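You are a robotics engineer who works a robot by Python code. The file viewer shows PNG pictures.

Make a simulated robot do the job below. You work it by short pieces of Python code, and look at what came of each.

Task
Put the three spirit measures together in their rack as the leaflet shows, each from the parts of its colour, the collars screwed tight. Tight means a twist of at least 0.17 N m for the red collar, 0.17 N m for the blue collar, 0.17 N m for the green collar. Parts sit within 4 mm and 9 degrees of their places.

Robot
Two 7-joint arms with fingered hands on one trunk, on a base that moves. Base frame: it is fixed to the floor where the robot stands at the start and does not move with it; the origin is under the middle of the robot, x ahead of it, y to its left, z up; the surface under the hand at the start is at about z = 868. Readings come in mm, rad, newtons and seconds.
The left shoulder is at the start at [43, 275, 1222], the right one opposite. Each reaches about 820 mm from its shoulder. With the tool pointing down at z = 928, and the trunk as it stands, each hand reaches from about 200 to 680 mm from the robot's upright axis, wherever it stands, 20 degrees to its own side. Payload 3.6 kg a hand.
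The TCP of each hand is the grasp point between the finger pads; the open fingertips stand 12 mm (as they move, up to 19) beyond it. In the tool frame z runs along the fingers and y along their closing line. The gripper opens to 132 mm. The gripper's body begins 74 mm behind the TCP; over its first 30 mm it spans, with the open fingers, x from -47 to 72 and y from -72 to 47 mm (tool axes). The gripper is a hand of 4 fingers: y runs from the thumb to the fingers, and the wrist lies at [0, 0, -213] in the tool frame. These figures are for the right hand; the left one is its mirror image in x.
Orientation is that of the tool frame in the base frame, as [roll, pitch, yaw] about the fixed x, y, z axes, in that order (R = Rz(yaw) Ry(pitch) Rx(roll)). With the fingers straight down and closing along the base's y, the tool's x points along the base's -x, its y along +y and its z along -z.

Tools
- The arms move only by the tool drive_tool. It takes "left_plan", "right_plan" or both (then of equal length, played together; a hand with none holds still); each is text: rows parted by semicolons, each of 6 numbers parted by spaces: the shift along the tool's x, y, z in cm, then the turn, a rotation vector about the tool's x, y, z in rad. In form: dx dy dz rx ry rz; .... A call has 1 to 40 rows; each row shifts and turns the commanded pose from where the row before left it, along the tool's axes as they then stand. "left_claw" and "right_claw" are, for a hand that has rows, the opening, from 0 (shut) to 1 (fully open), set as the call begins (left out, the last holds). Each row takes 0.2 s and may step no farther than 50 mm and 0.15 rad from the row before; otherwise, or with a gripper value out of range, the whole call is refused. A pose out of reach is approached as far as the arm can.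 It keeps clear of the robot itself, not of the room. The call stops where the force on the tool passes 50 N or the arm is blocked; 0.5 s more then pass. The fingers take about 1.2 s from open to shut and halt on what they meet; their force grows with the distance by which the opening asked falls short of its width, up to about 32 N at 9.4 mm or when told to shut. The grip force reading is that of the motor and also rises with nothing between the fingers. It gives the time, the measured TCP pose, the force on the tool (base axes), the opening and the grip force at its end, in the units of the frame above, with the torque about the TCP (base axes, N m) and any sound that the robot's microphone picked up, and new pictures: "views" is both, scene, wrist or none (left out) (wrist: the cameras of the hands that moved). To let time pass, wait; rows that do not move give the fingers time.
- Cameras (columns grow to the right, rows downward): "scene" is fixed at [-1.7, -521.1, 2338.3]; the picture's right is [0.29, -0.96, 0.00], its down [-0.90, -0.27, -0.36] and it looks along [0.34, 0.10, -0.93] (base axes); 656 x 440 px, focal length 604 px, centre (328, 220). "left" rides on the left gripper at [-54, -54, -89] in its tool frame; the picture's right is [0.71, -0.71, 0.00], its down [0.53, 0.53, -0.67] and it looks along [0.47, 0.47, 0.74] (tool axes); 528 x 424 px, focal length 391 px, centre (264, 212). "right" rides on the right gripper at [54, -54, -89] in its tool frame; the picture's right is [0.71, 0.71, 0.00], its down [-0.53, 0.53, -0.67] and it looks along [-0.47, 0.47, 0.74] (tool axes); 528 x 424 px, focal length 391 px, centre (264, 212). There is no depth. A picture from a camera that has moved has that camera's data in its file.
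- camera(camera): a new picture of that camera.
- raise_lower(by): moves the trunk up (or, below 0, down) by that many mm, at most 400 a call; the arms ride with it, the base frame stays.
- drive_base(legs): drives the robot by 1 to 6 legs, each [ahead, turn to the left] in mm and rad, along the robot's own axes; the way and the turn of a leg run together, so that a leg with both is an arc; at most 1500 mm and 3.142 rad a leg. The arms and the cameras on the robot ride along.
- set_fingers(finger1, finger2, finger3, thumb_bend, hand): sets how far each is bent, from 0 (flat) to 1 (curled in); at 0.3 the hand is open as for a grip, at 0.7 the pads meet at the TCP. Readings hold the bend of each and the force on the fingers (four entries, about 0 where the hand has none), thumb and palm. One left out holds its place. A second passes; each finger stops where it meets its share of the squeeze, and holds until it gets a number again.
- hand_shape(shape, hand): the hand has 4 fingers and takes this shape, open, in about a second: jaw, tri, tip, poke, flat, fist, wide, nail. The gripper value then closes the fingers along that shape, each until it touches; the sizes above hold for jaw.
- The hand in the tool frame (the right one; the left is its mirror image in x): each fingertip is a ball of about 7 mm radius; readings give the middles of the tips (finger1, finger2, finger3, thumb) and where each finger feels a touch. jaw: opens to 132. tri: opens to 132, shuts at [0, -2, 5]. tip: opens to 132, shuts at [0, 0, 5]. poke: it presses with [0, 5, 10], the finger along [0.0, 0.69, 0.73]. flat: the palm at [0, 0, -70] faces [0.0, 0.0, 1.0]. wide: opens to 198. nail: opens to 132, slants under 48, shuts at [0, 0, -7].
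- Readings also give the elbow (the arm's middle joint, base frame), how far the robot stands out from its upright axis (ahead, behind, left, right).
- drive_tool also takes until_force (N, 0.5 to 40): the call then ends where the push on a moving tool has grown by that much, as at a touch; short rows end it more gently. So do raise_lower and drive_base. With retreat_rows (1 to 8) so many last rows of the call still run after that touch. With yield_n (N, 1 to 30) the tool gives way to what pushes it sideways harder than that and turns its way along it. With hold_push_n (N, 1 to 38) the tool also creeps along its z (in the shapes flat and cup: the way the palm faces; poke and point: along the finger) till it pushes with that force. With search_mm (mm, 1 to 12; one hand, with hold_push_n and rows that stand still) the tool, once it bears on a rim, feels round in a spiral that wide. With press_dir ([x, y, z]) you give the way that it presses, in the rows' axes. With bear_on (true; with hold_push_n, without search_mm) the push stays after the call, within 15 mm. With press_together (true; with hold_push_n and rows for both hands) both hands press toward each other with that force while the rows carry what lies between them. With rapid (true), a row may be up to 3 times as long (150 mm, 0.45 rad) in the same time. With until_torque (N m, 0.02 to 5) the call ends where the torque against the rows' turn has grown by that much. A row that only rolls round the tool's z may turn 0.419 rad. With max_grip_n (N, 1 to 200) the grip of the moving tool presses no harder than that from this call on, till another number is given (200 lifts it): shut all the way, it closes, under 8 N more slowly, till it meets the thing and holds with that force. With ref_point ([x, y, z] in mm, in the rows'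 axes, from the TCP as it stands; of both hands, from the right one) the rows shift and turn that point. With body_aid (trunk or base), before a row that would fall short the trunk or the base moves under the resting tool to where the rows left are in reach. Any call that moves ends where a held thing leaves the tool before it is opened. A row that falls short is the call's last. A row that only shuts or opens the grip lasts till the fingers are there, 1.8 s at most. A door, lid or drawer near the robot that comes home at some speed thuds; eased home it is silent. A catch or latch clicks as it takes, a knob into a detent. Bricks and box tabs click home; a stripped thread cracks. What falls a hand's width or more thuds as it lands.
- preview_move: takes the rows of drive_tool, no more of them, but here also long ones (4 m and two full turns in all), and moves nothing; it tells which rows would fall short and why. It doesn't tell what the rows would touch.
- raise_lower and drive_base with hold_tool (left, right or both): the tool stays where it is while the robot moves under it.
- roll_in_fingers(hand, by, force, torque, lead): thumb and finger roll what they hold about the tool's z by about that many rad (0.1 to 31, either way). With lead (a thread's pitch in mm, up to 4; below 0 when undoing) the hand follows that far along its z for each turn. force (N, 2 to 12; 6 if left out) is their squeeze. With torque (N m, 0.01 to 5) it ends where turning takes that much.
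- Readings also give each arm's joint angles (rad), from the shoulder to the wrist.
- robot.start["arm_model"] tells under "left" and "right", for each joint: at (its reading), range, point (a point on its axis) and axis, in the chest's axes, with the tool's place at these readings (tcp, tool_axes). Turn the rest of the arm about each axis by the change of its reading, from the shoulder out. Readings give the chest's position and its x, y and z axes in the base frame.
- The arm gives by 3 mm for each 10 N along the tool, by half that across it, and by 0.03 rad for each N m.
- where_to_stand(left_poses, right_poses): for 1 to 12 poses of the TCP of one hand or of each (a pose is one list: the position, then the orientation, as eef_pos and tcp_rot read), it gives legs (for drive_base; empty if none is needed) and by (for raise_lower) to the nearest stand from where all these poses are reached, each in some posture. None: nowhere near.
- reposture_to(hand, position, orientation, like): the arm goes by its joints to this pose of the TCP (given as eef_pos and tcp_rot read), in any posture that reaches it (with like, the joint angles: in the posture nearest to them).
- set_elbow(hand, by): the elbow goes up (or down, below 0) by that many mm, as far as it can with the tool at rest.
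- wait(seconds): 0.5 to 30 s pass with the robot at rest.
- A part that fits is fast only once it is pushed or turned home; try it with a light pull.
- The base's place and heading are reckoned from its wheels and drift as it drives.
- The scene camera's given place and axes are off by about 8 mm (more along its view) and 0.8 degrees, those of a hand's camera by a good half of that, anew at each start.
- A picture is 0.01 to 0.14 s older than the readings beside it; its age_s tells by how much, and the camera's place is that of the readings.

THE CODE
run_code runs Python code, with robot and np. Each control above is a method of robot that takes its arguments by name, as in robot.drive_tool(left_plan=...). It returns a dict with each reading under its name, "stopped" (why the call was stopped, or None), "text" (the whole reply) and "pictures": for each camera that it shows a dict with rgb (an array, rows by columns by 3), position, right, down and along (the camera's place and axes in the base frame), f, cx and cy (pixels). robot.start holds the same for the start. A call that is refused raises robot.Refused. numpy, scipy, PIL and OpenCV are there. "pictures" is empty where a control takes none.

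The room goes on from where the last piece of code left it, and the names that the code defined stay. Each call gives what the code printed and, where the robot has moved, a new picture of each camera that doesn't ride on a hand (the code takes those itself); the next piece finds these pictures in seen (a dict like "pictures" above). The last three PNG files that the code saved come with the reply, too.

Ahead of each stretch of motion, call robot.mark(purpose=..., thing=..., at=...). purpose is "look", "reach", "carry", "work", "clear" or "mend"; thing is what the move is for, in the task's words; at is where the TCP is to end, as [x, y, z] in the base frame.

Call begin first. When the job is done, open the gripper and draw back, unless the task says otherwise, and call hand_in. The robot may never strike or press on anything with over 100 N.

Request:
begin()

```text
The code runs in /workdir/runs/start0.
time_s: 0.0
left_eef_pos: [418.9, 4.6, 1134.7]
left_tcp_rot: [-3.141, -0.002, -3.141]
left_ft_force: [0.2, -0.2, 0.0]
left_wrist_torque: [0.01, 0.01, -0.01]
left_width: 131.9
left_gripper_force: 0.1
left_shape: jaw
left_bend: [0.3, 0.3, 0.3, 0.3]
left_finger forces: [0.0, 0.1, 0.0, 0.1, 0.1, 0.1]
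left_fingertips: [[-73.7, -0.3, 5.6], [0.1, 72.5, 4.5], [73.6, -0.2, 5.2], [0.1, -73.2, 5.6]]
left_joint angles: [1.791, 0.485, -1.176, 1.497, -1.33, 1.714, -0.155]
left_elbow: [345.3, 281.6, 1299.0]
right_eef_pos: [397.9, -350.0, 1132.9]
right_tcp_rot: [3.141, -0.002, 3.141]
right_ft_force: [-0.1, 0.7, -0.6]
right_wrist_torque: [-0.05, 0.03, 0.0]
right_width: 131.7
right_gripper_force: 0.1
right_shape: jaw
right_bend: [0.3, 0.3, 0.3, 0.3]
right_finger forces: [0.0, 0.0, 0.1, 0.0, 0.0, 0.0]
right_fingertips: [[72.0, 0.1, 4.5], [0.5, 71.3, 5.1], [-72.3, 0.3, 4.8], [0.1, -72.8, 5.3]]
right_joint angles: [1.229, 1.386, -0.747, 1.944, -1.326, 1.874, 2.461]
right_elbow: [203.6, -544.3, 1253.7]
trunk travel left (down, up): [-475.0, 201.0]
robot x, y, heading: [3.8, -0.1, -0.002]
stands out: [500.0, 250.0, 356.0, 613.0]
chest position: [4.7, 0.7, 1198.5]
chest axes: [[0.9999, 0.0, -0.0157], [0.0, 1.0, 0.0], [0.0157, 0.0, 0.9999]]
at 0 s; pictures: scene
```

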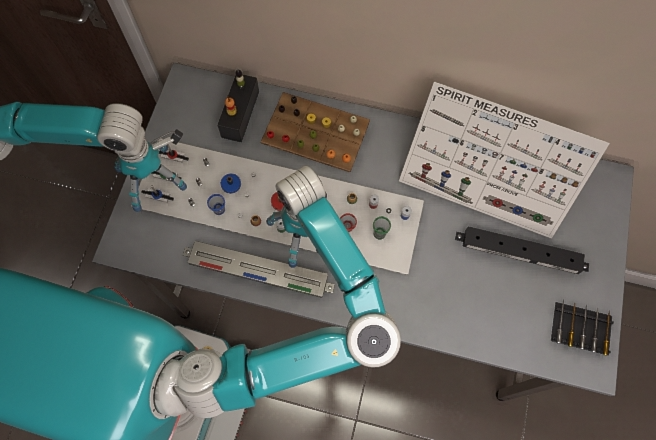

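```python
import numpy as np, json
from PIL import Image
print(robot.start.keys())
print(robot.start['arm_model'])
def save(p,name,scale=2,box=None):
    im=Image.fromarray(np.asarray(p['rgb']).astype(np.uint8))
    if box: im=im.crop(box)
    im=im.resize((int(im.width*scale),int(im.height*scale)),Image.LANCZOS); im.save(name)
P0={}
for c in ['scene','left','right']:
    r=robot.camera(camera=c); P0[c]=r['pictures'][c]
    print(c,{k:v for k,v in P0[c].items() if k!='rgb'})
save(P0['scene'],'s.png',2.5)
save(P0['left'],'l.png',2)
save(P0['right'],'r.png',2)
```

```text
dict_keys(['stopped', 'text', 'time_s', 'left_eef_pos', 'left_tcp_rot', 'left_ft_force', 'left_wrist_torque', 'left_width', 'left_gripper_force', 'left_shape', 'left_bend', 'left_finger forces', 'left_fingertips', 'left_joint angles', 'left_elbow', 'right_eef_pos', 'right_tcp_rot', 'right_ft_force', 'right_wrist_torque', 'right_width', 'right_gripper_force', 'right_shape', 'right_bend', 'right_finger forces', 'right_fingertips', 'right_joint angles', 'right_elbow', 'trunk travel left (down, up)', 'robot x, y, heading', 'stands out', 'chest position', 'chest axes', 'pictures', 'arm_model'])
{'left': {'at': [1.79106, 0.4859, -1.17618, 1.49819, -1.33012, 1.71356, -0.15586], 'range': [[-1.15192, 2.96706], [-0.40143, 2.56563], [-2.56563, 2.56563], [0.03491, 2.51327], [-2.86234, 2.86234], [-2.00713, 2.00713], [-3.00197, 3.00197]], 'point': [[18.9, 214.6, 1.5], [38.5, 275.4, 24.9], [128.2, 286.0, 49.3], [340.1, 281.9, 109.9], [381.7, 197.2, 130.5], [411.4, 5.7, 158.9], [412.3, 5.7, 103.9]], 'axis': [[0.0003, -0.9554, -0.2955], [-0.2193, -0.2883, 0.9321], [-0.9588, -0.1131, -0.2606], [0.2719, -0.0995, -0.9572], [-0.1517, 0.9778, -0.1447], [0.9877, 0.1555, 0.0154], [-0.0156, 0.0, 0.9999]], 'slides': [False, False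, False, False, False, False, False], 'tcp': [414.8, 5.7, -54.0], 'tool_axes': [[-0.9999, -0.0003, -0.0156], [-0.0003, 1.0, 0.0], [0.0156, 0.0, -0.9999]]}, 'right': {'at': [1.22871, 1.38632, -0.74683, 1.94482, -1.3261, 1.87396, 2.46109], 'range': [[-1.15192, 2.96706], [-0.40143, 2.56563], [-2.56563, 2.56563], [0.03491, 2.51327], [-2.86234, 2.86234], [-2.00713, 2.00713], [-3.00197, 3.00197]], 'point': [[18.9, -214.5, 1.5], [37.8, -278.6, 14.3], [78.9, -362.1, 24.8], [198.4, -543.7, 60.4], [273.8, -494.8, 95.8], [390.5, -349.5, 156.2], [391.3, -349.5, 101.2]], 'axis': [[-0.0003, -0.9553, 0.2956], [-0.3346, -0.2784, -0.9003], [0.4386, -0.8916, 0.1127], [-0.3848, -0.073, 0.9201], [0.5957, 0.7418, 0.308], [-0.7772, 0.6291, -0.0118], [0.0155, 0.0003, -0.9999]], 'slides': [False, False, False, False, False, False, False], 'tcp': [393.8, -349.5, -56.7], 'tool_axes': [[-0.9999, 0.0, -0.0155], [0.0, 1.0, 0.0003], [0.0155, 0.0003, -0.9999]]}}
scene {'position': array([-1.7000e+00, -5.2110e+02,  2.3383e+03]), 'right': array([ 0.2856, -0.9583,  0.    ]), 'down': array([-0.8958, -0.2669, -0.3555]), 'along': array([ 0.3407,  0.1015, -0.9347]), 'f': 604.4, 'cx': 328.0, 'cy': 220.0, 'age_s': 0.119}
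left {'position': array([ 472.4,  -47.7, 1226.5]), 'right': array([-7.071e-01, -7.071e-01,  4.000e-04]), 'down': array([-0.5261,  0.5266,  0.6678]), 'along': array([-0.4725,  0.472 , -0.7443]), 'f': 391.1, 'cx': 264.0, 'cy': 212.0, 'age_s': 0.109}
right {'position': array([ 344.3, -401.4, 1222. ]), 'right': array([-7.066e-01,  7.076e-01,  5.000e-04]), 'down': array([0.5276, 0.5265, 0.6667]), 'along': array([ 0.4715,  0.4714, -0.7452]), 'f': 391.1, 'cx': 264.0, 'cy': 212.0, 'age_s': 0.124}
at 0 s; pictures: s.png, l.png, r.png
```

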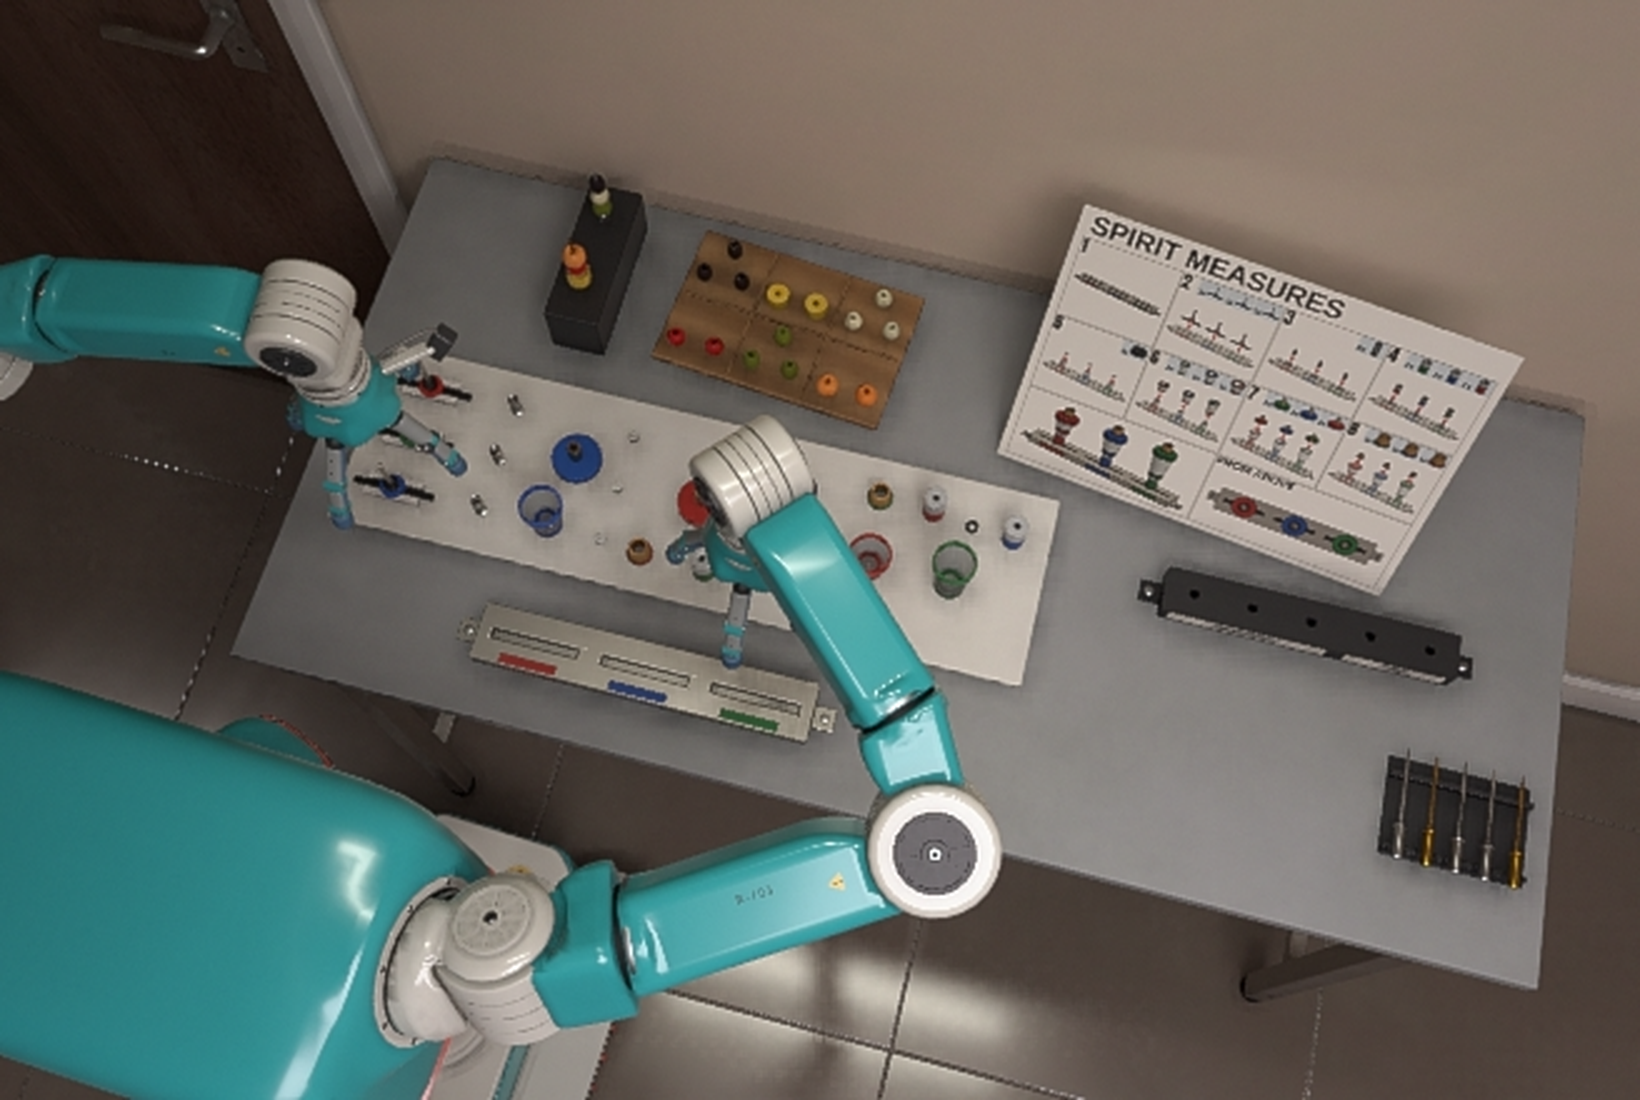

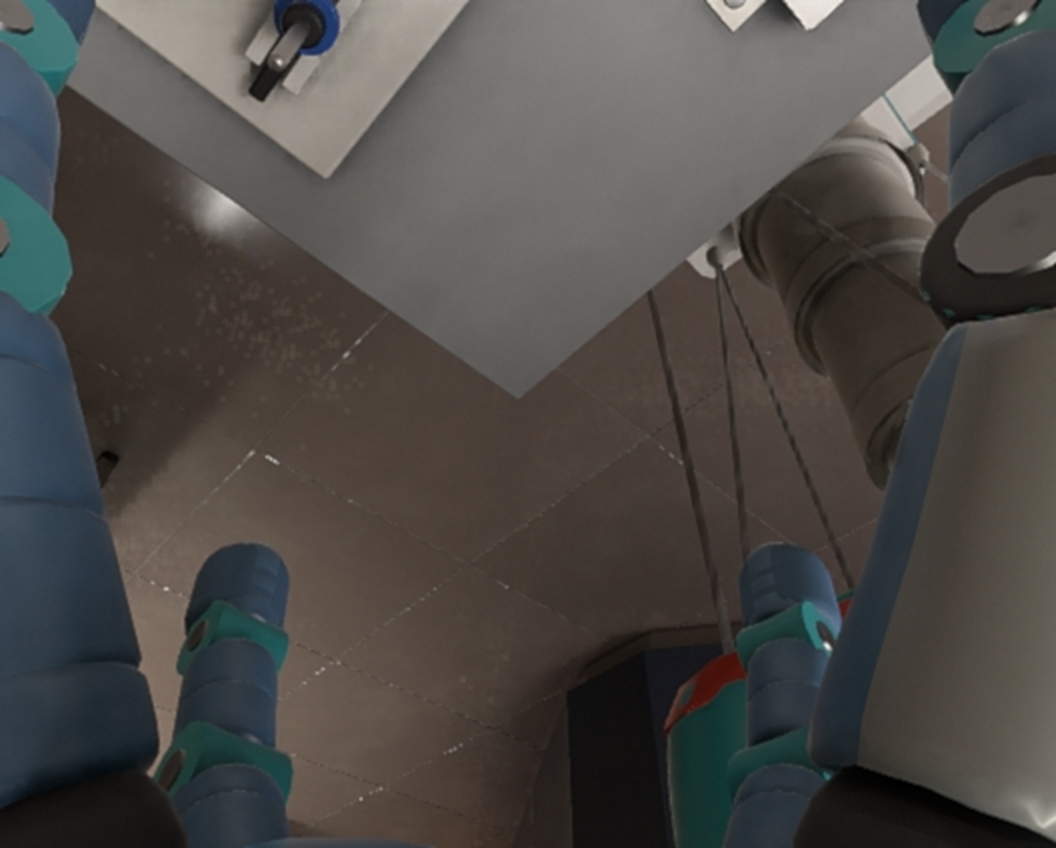

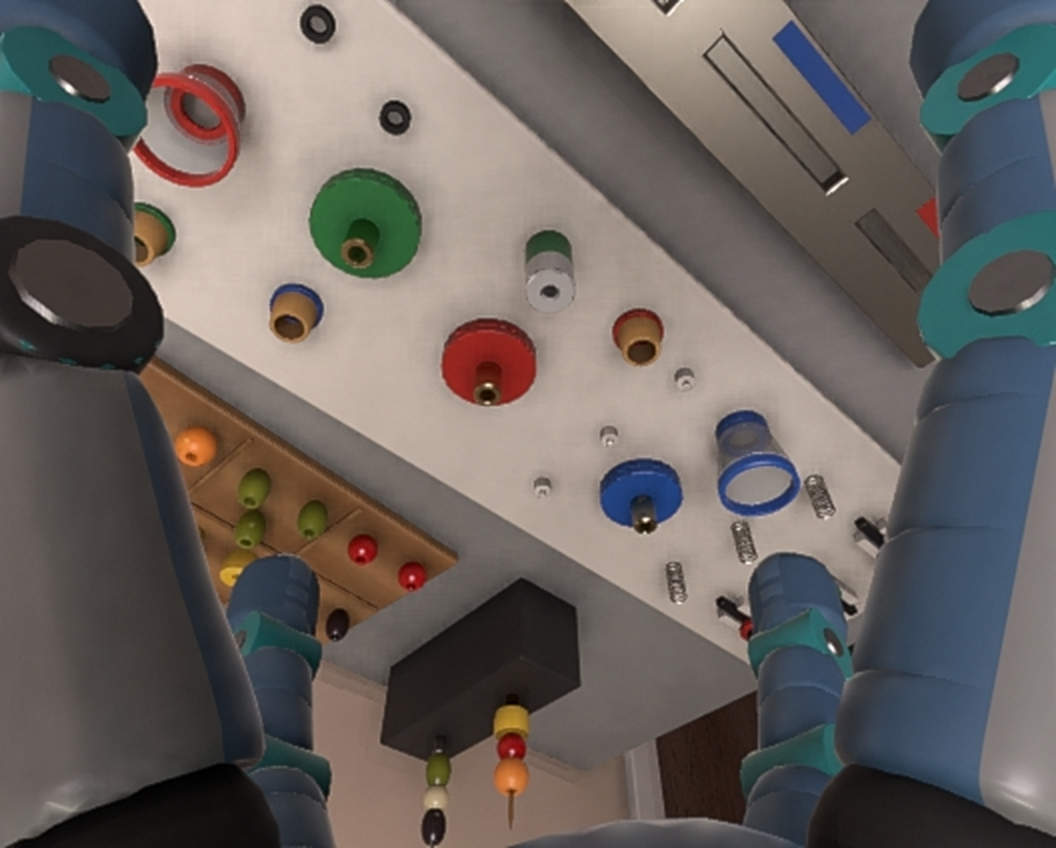

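```python
import cv2
def avg(cam,n=8):
    ps=[robot.camera(camera=cam)['pictures'][cam] for i in range(n)]
    p=dict(ps[-1]); p['rgb']=np.mean([q['rgb'].astype(float) for q in ps],0); return p
S0=avg('scene',12)
src=np.float32([[1086,205],[1524,358],[1381,594],[998,452]])/2.5-0.5
dst=np.float32([[0,0],[1600,0],[1600,1100],[0,1100]])
H=cv2.getPerspectiveTransform(src,dst)
w=cv2.warpPerspective(S0['rgb'].astype(np.float32),H,(1600,1100),flags=cv2.INTER_CUBIC)
Image.fromarray(np.clip(w*1.2,0,255).astype(np.uint8)).save('leaf.png')
save(S0,'m1.png',7,(110,125,310,300))
save(S0,'m2.png',7,(240,140,440,310))
```

```text
at 0 s; pictures: leaf.png, m1.png, m2.png
```

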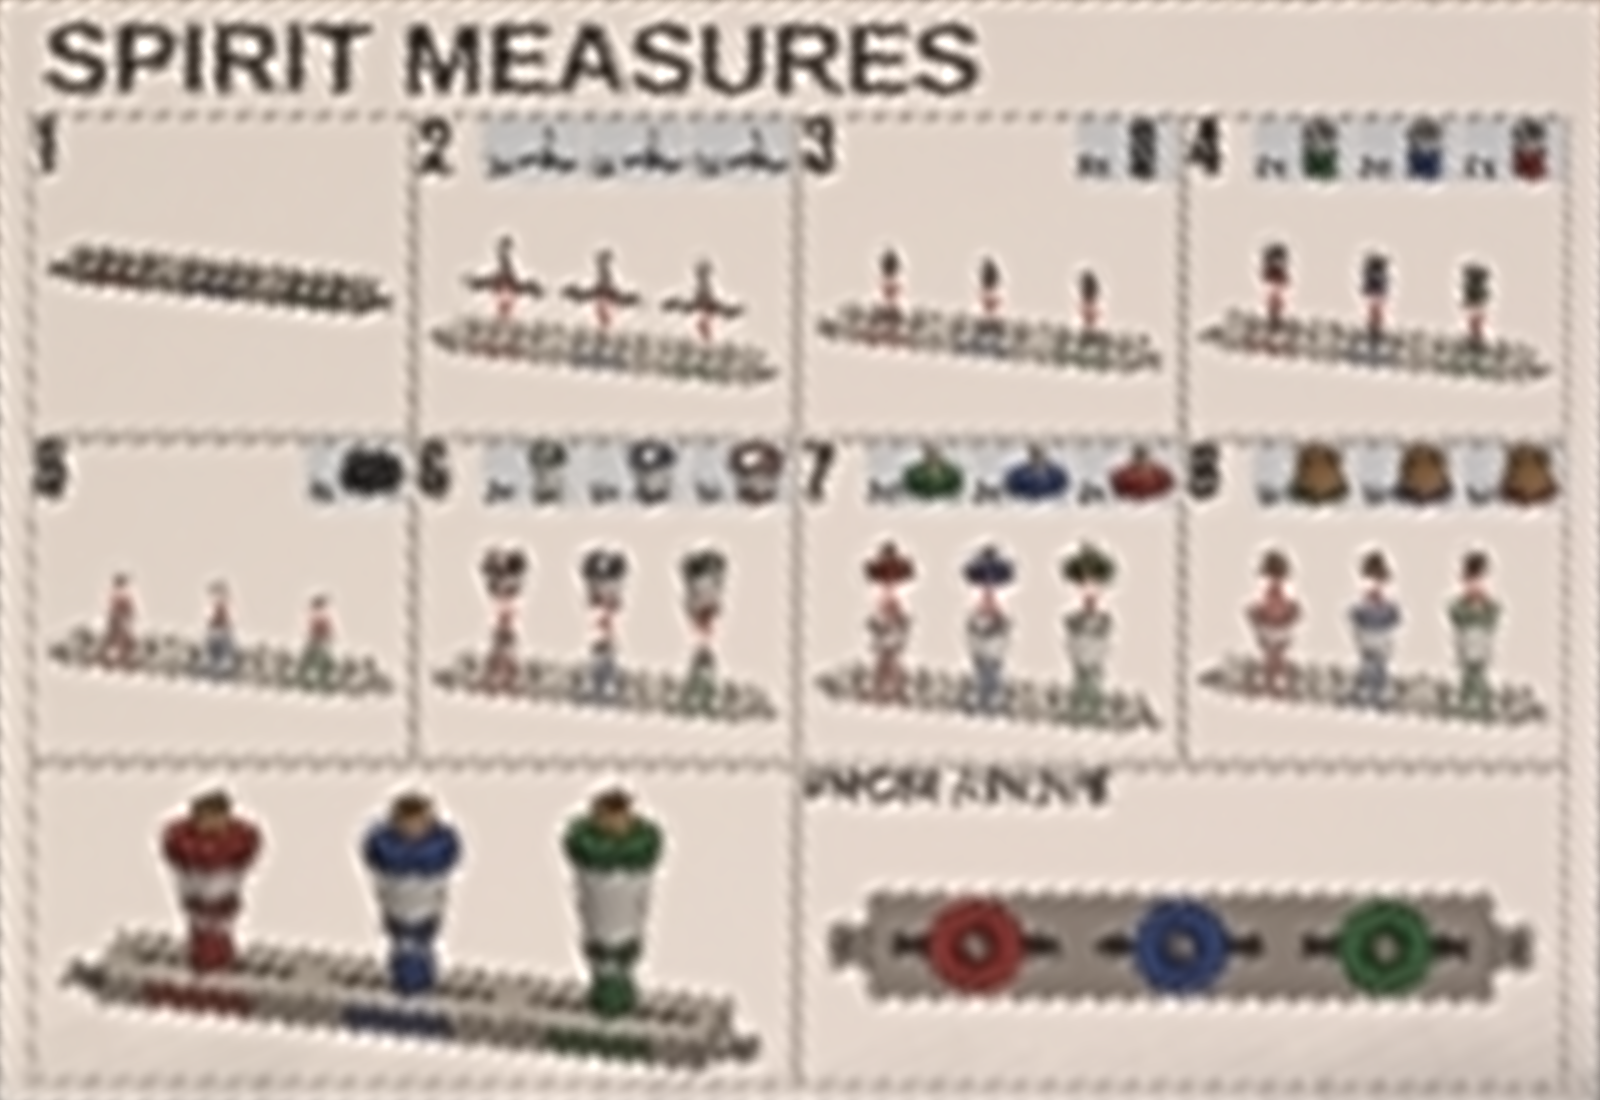

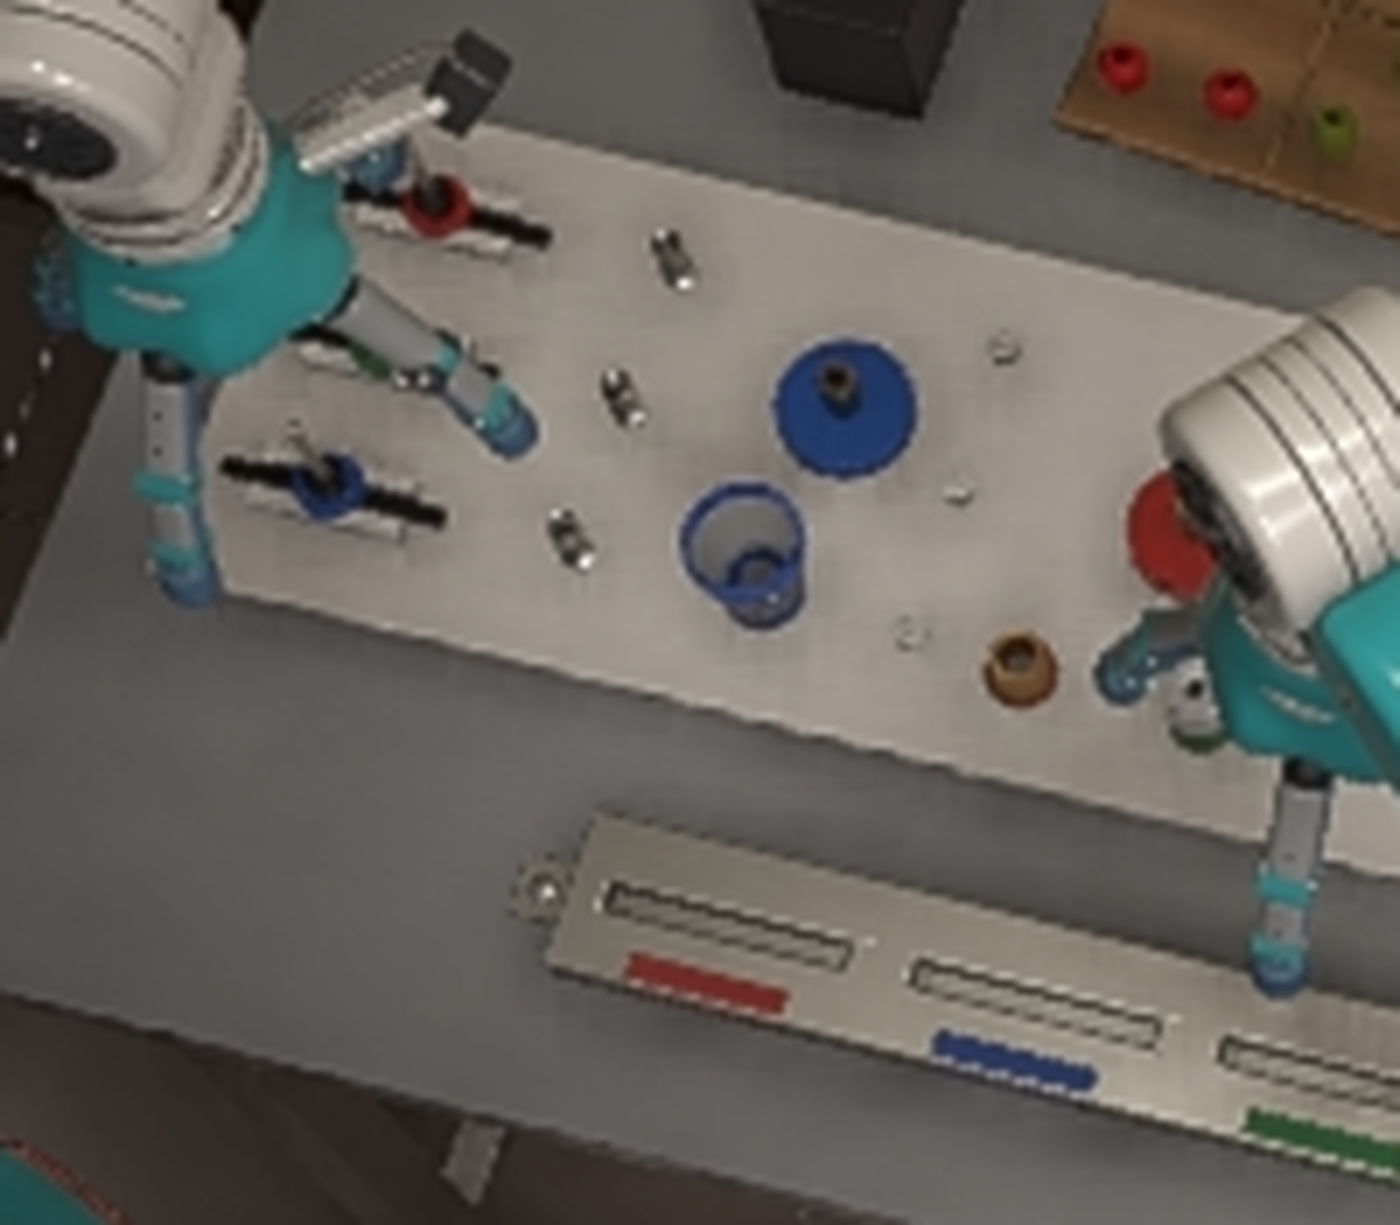

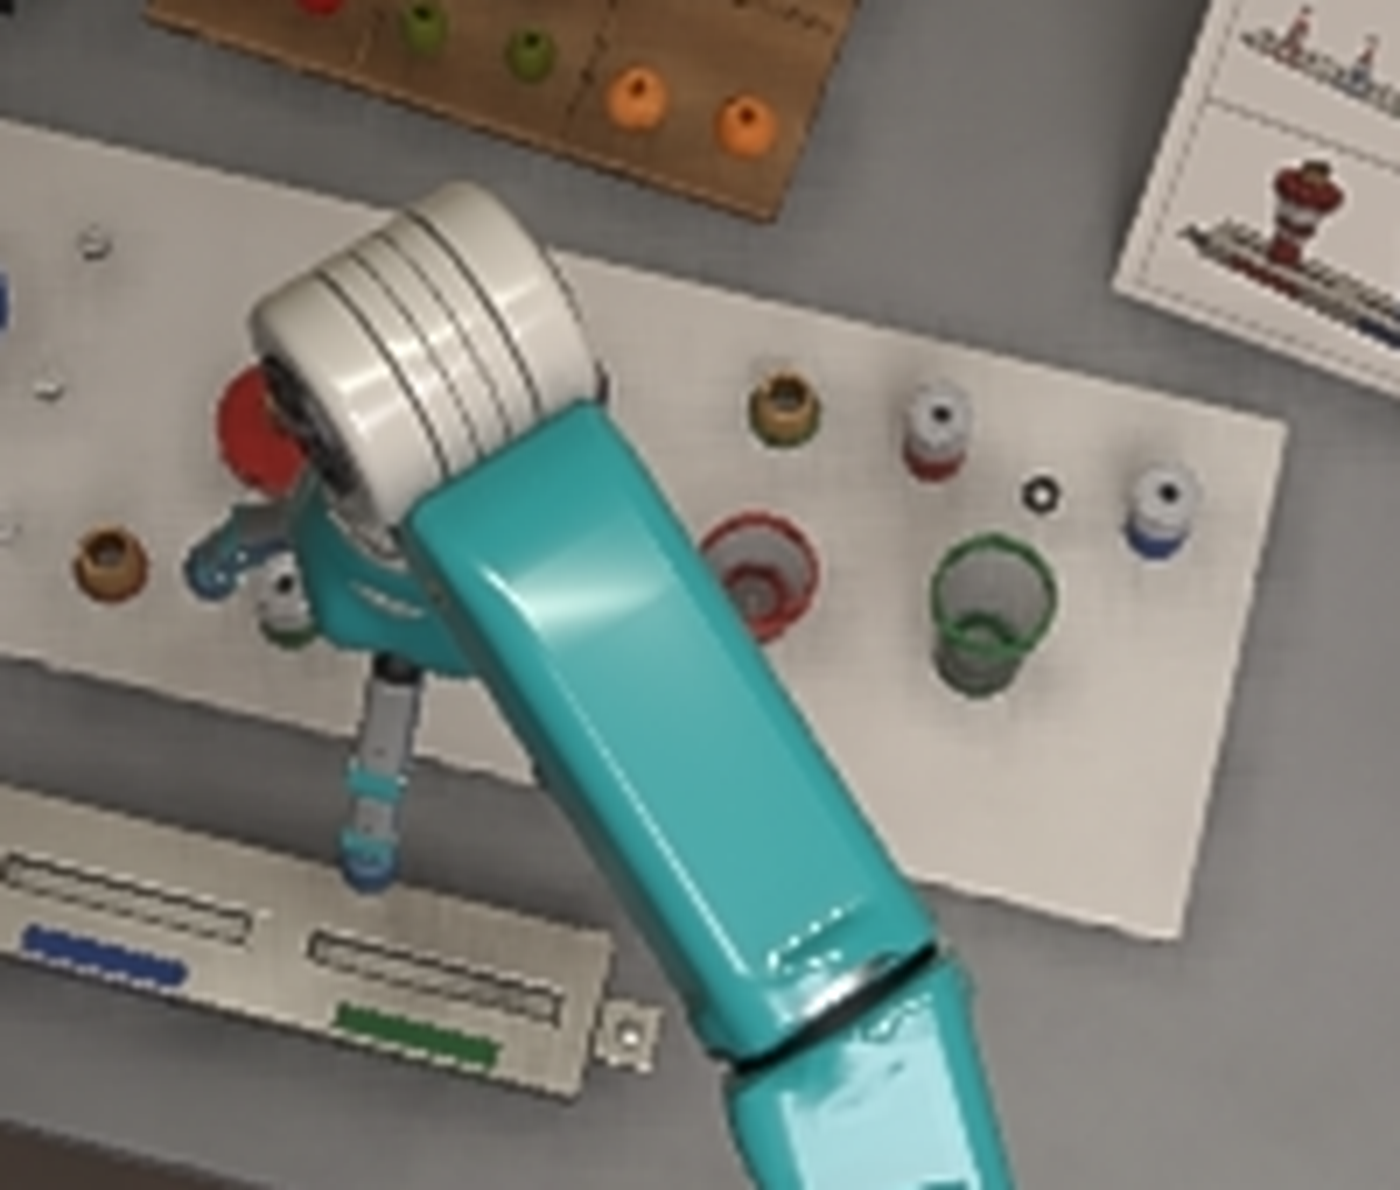

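```python
from scipy.spatial.transform import Rotation as Rot
def ray(p,u,v):
    d=np.array(p['along'])+(u-p['cx'])/p['f']*np.array(p['right'])+(v-p['cy'])/p['f']*np.array(p['down']); return d/np.linalg.norm(d)
def onz(p,u,v,z):
    d=ray(p,u,v); o=np.array(p['position']); return o+d*(z-o[2])/d[2]
def proj(p,X):
    X=np.asarray(X,float)-np.array(p['position']); a=X@np.array(p['along'])
    return np.stack([p['cx']+p['f']*(X@np.array(p['right']))/a,p['cy']+p['f']*(X@np.array(p['down']))/a],-1)
def topview(p,z,x0,x1,y0,y1,s,name=None,grid=50,gain=1.0):
    # picture: up=+x, left=+y
    W=int((y1-y0)*s);Hh=int((x1-x0)*s)
    yy=y1-(np.arange(W)+.5)/s; xx=x1-(np.arange(Hh)+.5)/s
    Y,X=np.meshgrid(yy,xx); uv=proj(p,np.stack([X,Y,np.full_like(X,z)],-1))
    im=cv2.remap(np.asarray(p['rgb'],np.float32),(uv[...,0]-.5).astype(np.float32),(uv[...,1]-.5).astype(np.float32),cv2.INTER_CUBIC)
    im=np.ascontiguousarray(np.clip(im*gain,0,255).astype(np.uint8))
    if grid:
        for x in np.arange(np.ceil(x0/grid)*grid,x1,grid):
            r=int((x1-x)*s); 
            cv2.putText(im,str(int(x)),(2,r-2),0,0.45,(255,255,0),1)
            for y in np.arange(np.ceil(y0/grid)*grid,y1,grid):
                c=int((y1-y)*s); cv2.drawMarker(im,(c,r),(255,255,0),cv2.MARKER_CROSS,7,1)
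        for y in np.arange(np.ceil(y0/grid)*grid,y1,grid):
            c=int((y1-y)*s); cv2.putText(im,str(int(y)),(c+2,12),0,0.45,(255,255,0),1)
    if name: Image.fromarray(im).save(name)
    return im
R0=avg('right',8); L0=avg('left',8)
topview(S0,868,200,900,-1000,150,1.4,'t1.png')
topview(R0,868,250,700,-600,100,2.2,'t2.png')
save(R0,'r.png',6,(200,90,460,330))
```

```text
at 0 s; pictures: t1.png, t2.png, r.png
```

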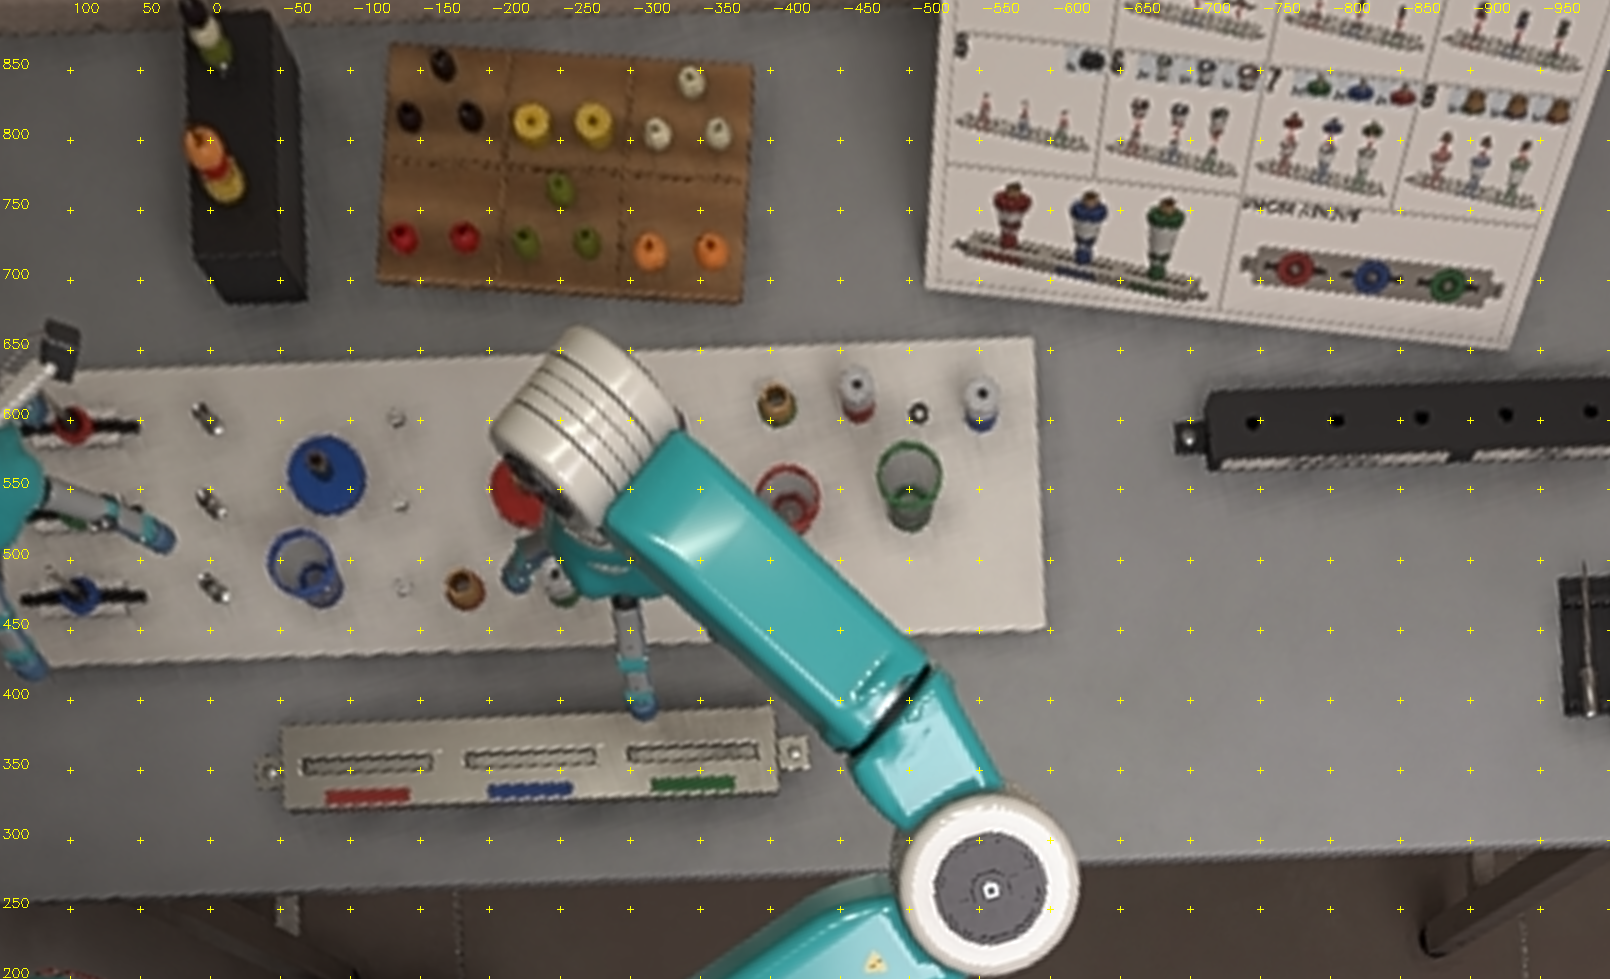

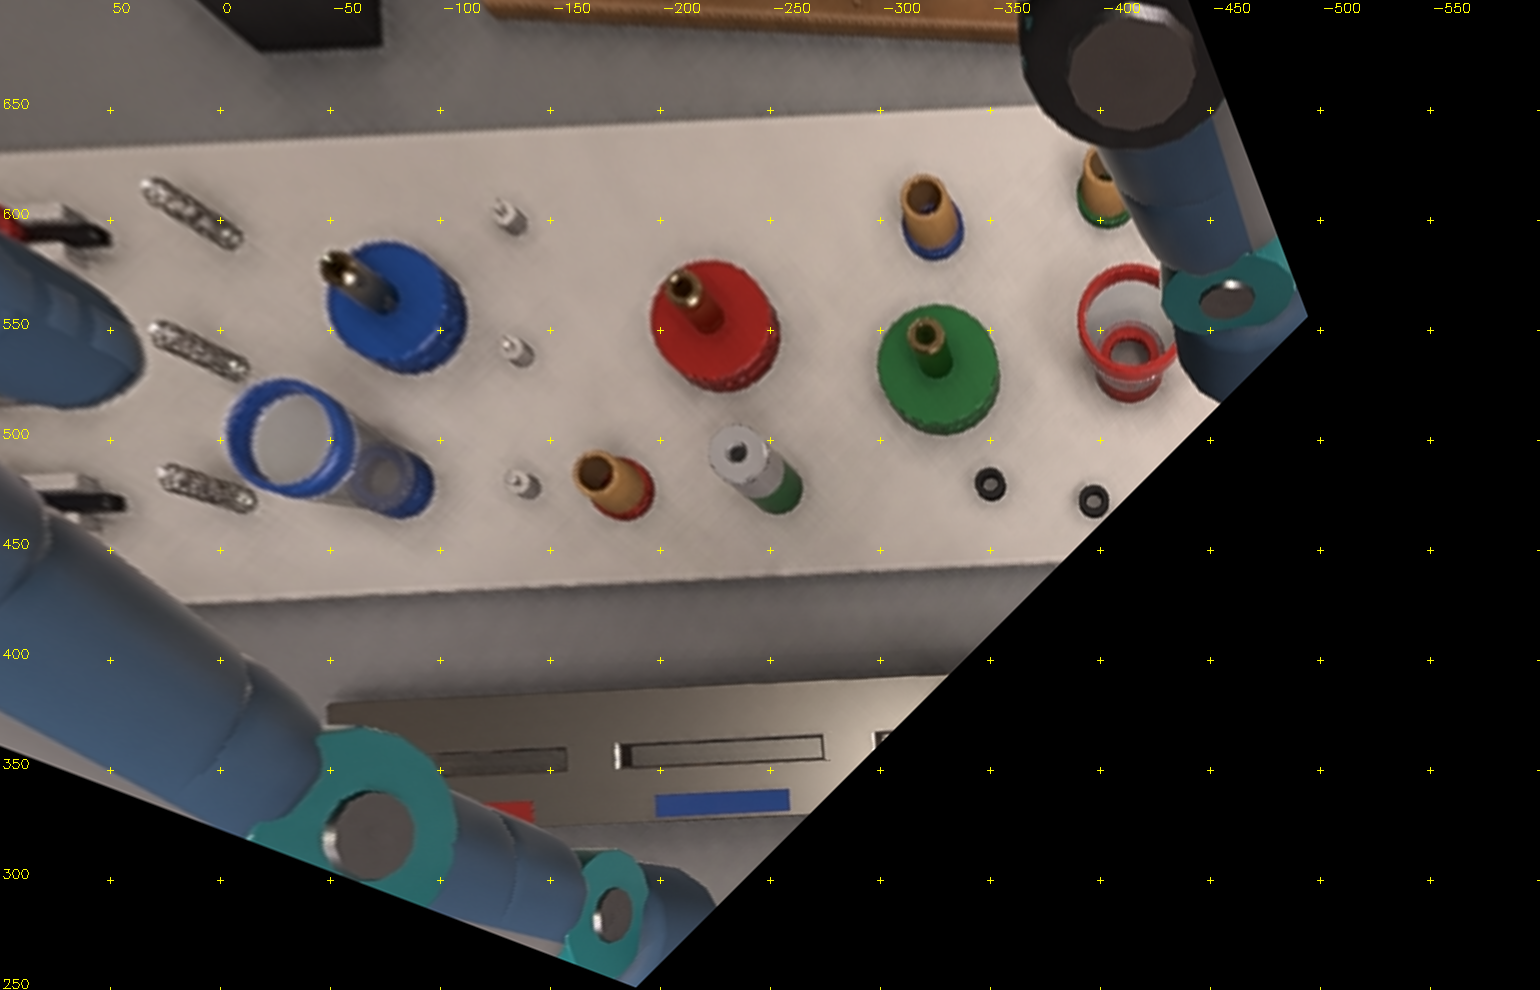

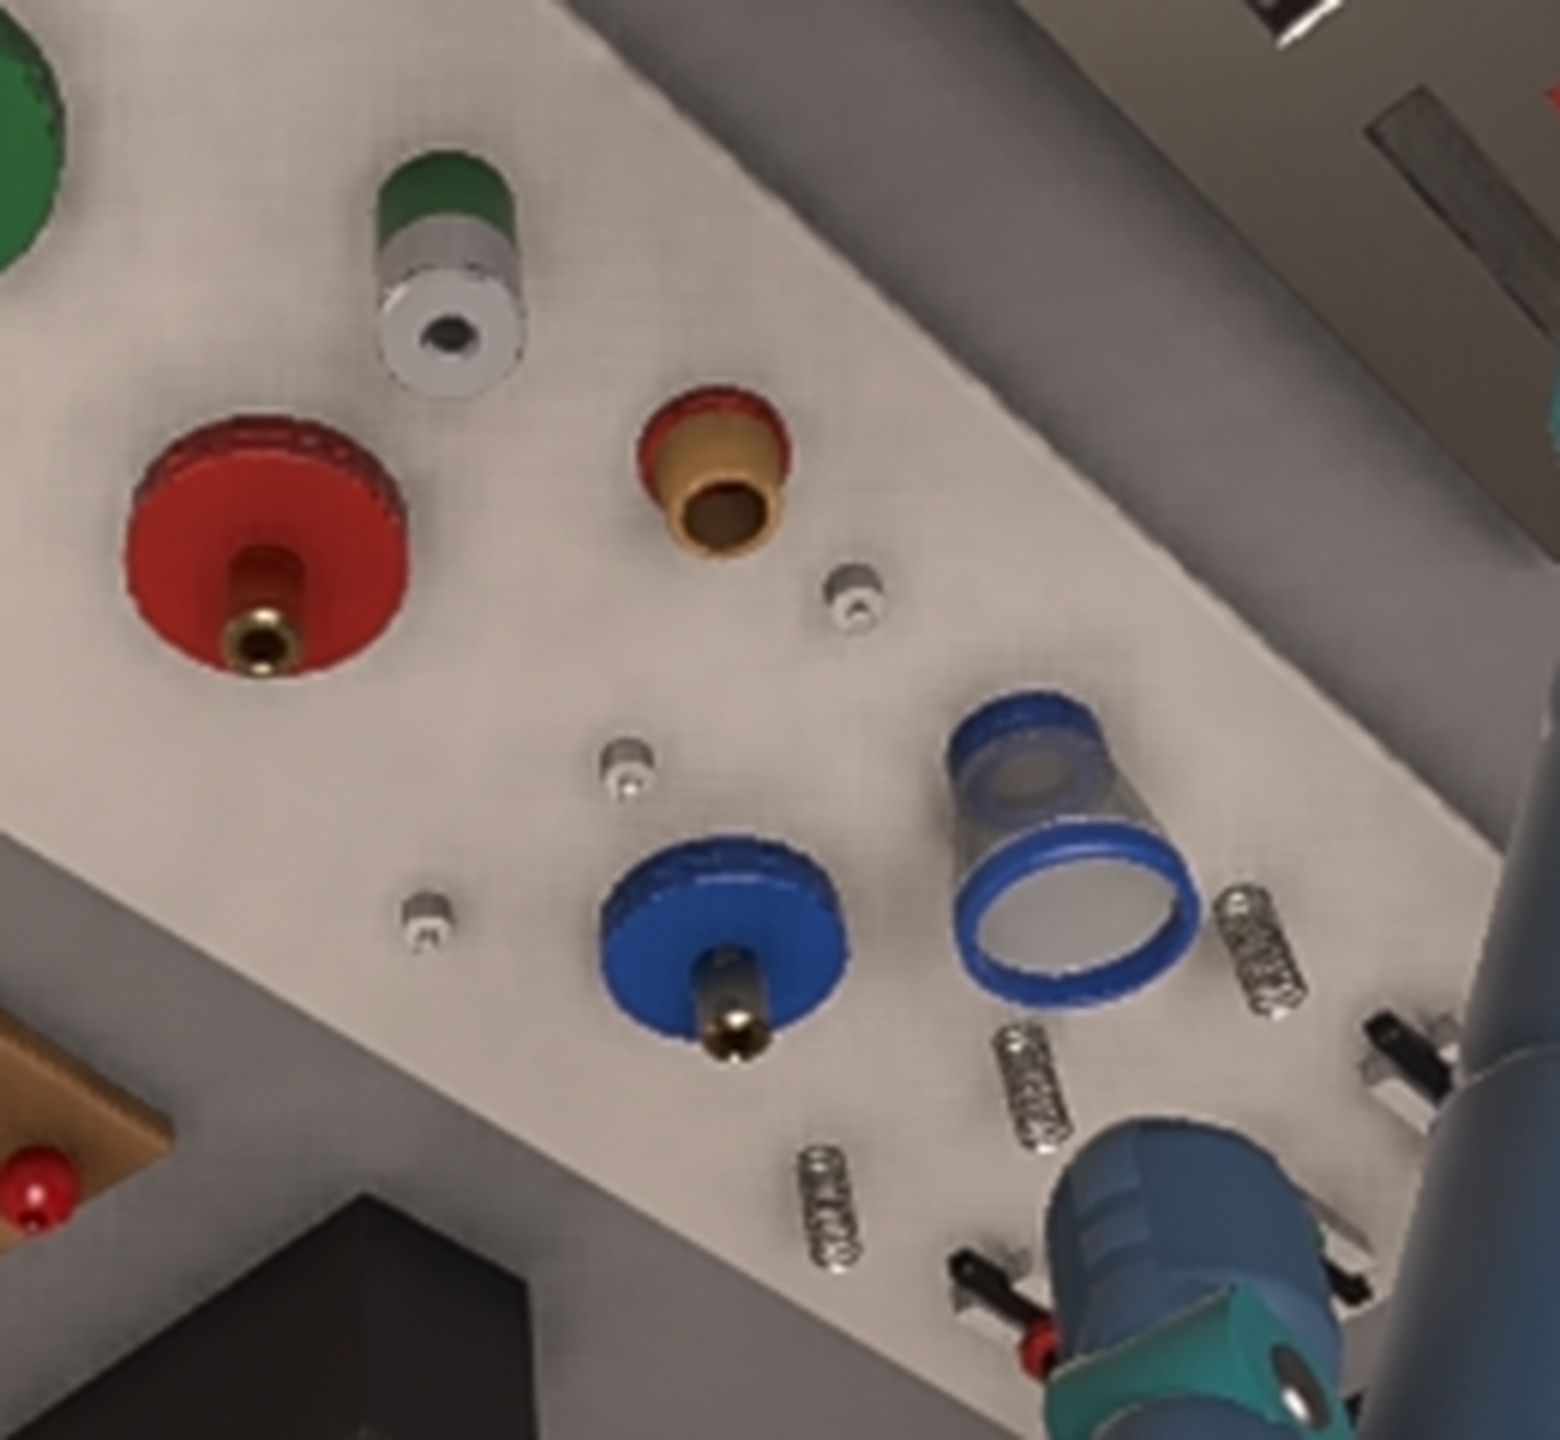

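```python
save(L0,'l.png',8,(100,0,220,70))
save(S0,'m1.png',14,(135,135,215,215))
def pose(x,y,z,psi=0):
    R=Rot.from_euler('z',psi).as_matrix()@np.diag([-1.,1,-1])
    return [x,y,z]+list(Rot.from_matrix(R).as_euler('xyz'))
rp=[pose(595,95,900),pose(475,92,900),pose(602,-8,885),pose(603,-552,885),pose(352,-110,900),pose(362,-345,900),pose(352,-110,1050),pose(362,-345,1050),pose(595,95,1000),pose(603,-552,1000)]
print(robot.where_to_stand(right_poses=rp)['text'])
print(robot.where_to_stand(right_poses=rp[2:8]+rp[9:],left_poses=[rp[0],rp[1],rp[4],rp[5]])['text'])
print(robot.where_to_stand(right_poses=rp[2:8]+rp[9:])['text'])
print(robot.start['text'])
```

```text
legs: [[0.0, 0.524]]
by: -200.0
legs: None
by: None
legs: [[0.0, 0.524]]
by: -200.0
time_s: 0.0
left_eef_pos: [418.9, 4.6, 1134.7]
left_tcp_rot: [-3.141, -0.002, -3.141]
left_ft_force: [0.2, -0.2, 0.0]
left_wrist_torque: [0.01, 0.01, -0.01]
left_width: 131.9
left_gripper_force: 0.1
left_shape: jaw
left_bend: [0.3, 0.3, 0.3, 0.3]
left_finger forces: [0.0, 0.1, 0.0, 0.1, 0.1, 0.1]
left_fingertips: [[-73.7, -0.3, 5.6], [0.1, 72.5, 4.5], [73.6, -0.2, 5.2], [0.1, -73.2, 5.6]]
left_joint angles: [1.791, 0.485, -1.176, 1.497, -1.33, 1.714, -0.155]
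left_elbow: [345.3, 281.6, 1299.0]
right_eef_pos: [397.9, -350.0, 1132.9]
right_tcp_rot: [3.141, -0.002, 3.141]
right_ft_force: [-0.1, 0.7, -0.6]
right_wrist_torque: [-0.05, 0.03, 0.0]
right_width: 131.7
right_gripper_force: 0.1
right_shape: jaw
right_bend: [0.3, 0.3, 0.3, 0.3]
right_finger forces: [0.0, 0.0, 0.1, 0.0, 0.0, 0.0]
right_fingertips: [[72.0, 0.1, 4.5], [0.5, 71.3, 5.1], [-72.3, 0.3, 4.8], [0.1, -72.8, 5.3]]
right_joint angles: [1.229, 1.386, -0.747, 1.944, -1.326, 1.874, 2.461]
right_elbow: [203.6, -544.3, 1253.7]
trunk travel left (down, up): [-475.0, 201.0]
robot x, y, heading: [3.8, -0.1, -0.002]
stands out: [500.0, 250.0, 356.0, 613.0]
chest position: [4.7, 0.7, 1198.5]
chest axes: [[0.9999, 0.0, -0.0157], [0.0, 1.0, 0.0], [0.0157, 0.0, 0.9999]]
at 0 s; pictures: scene, l.png, m1.png
```

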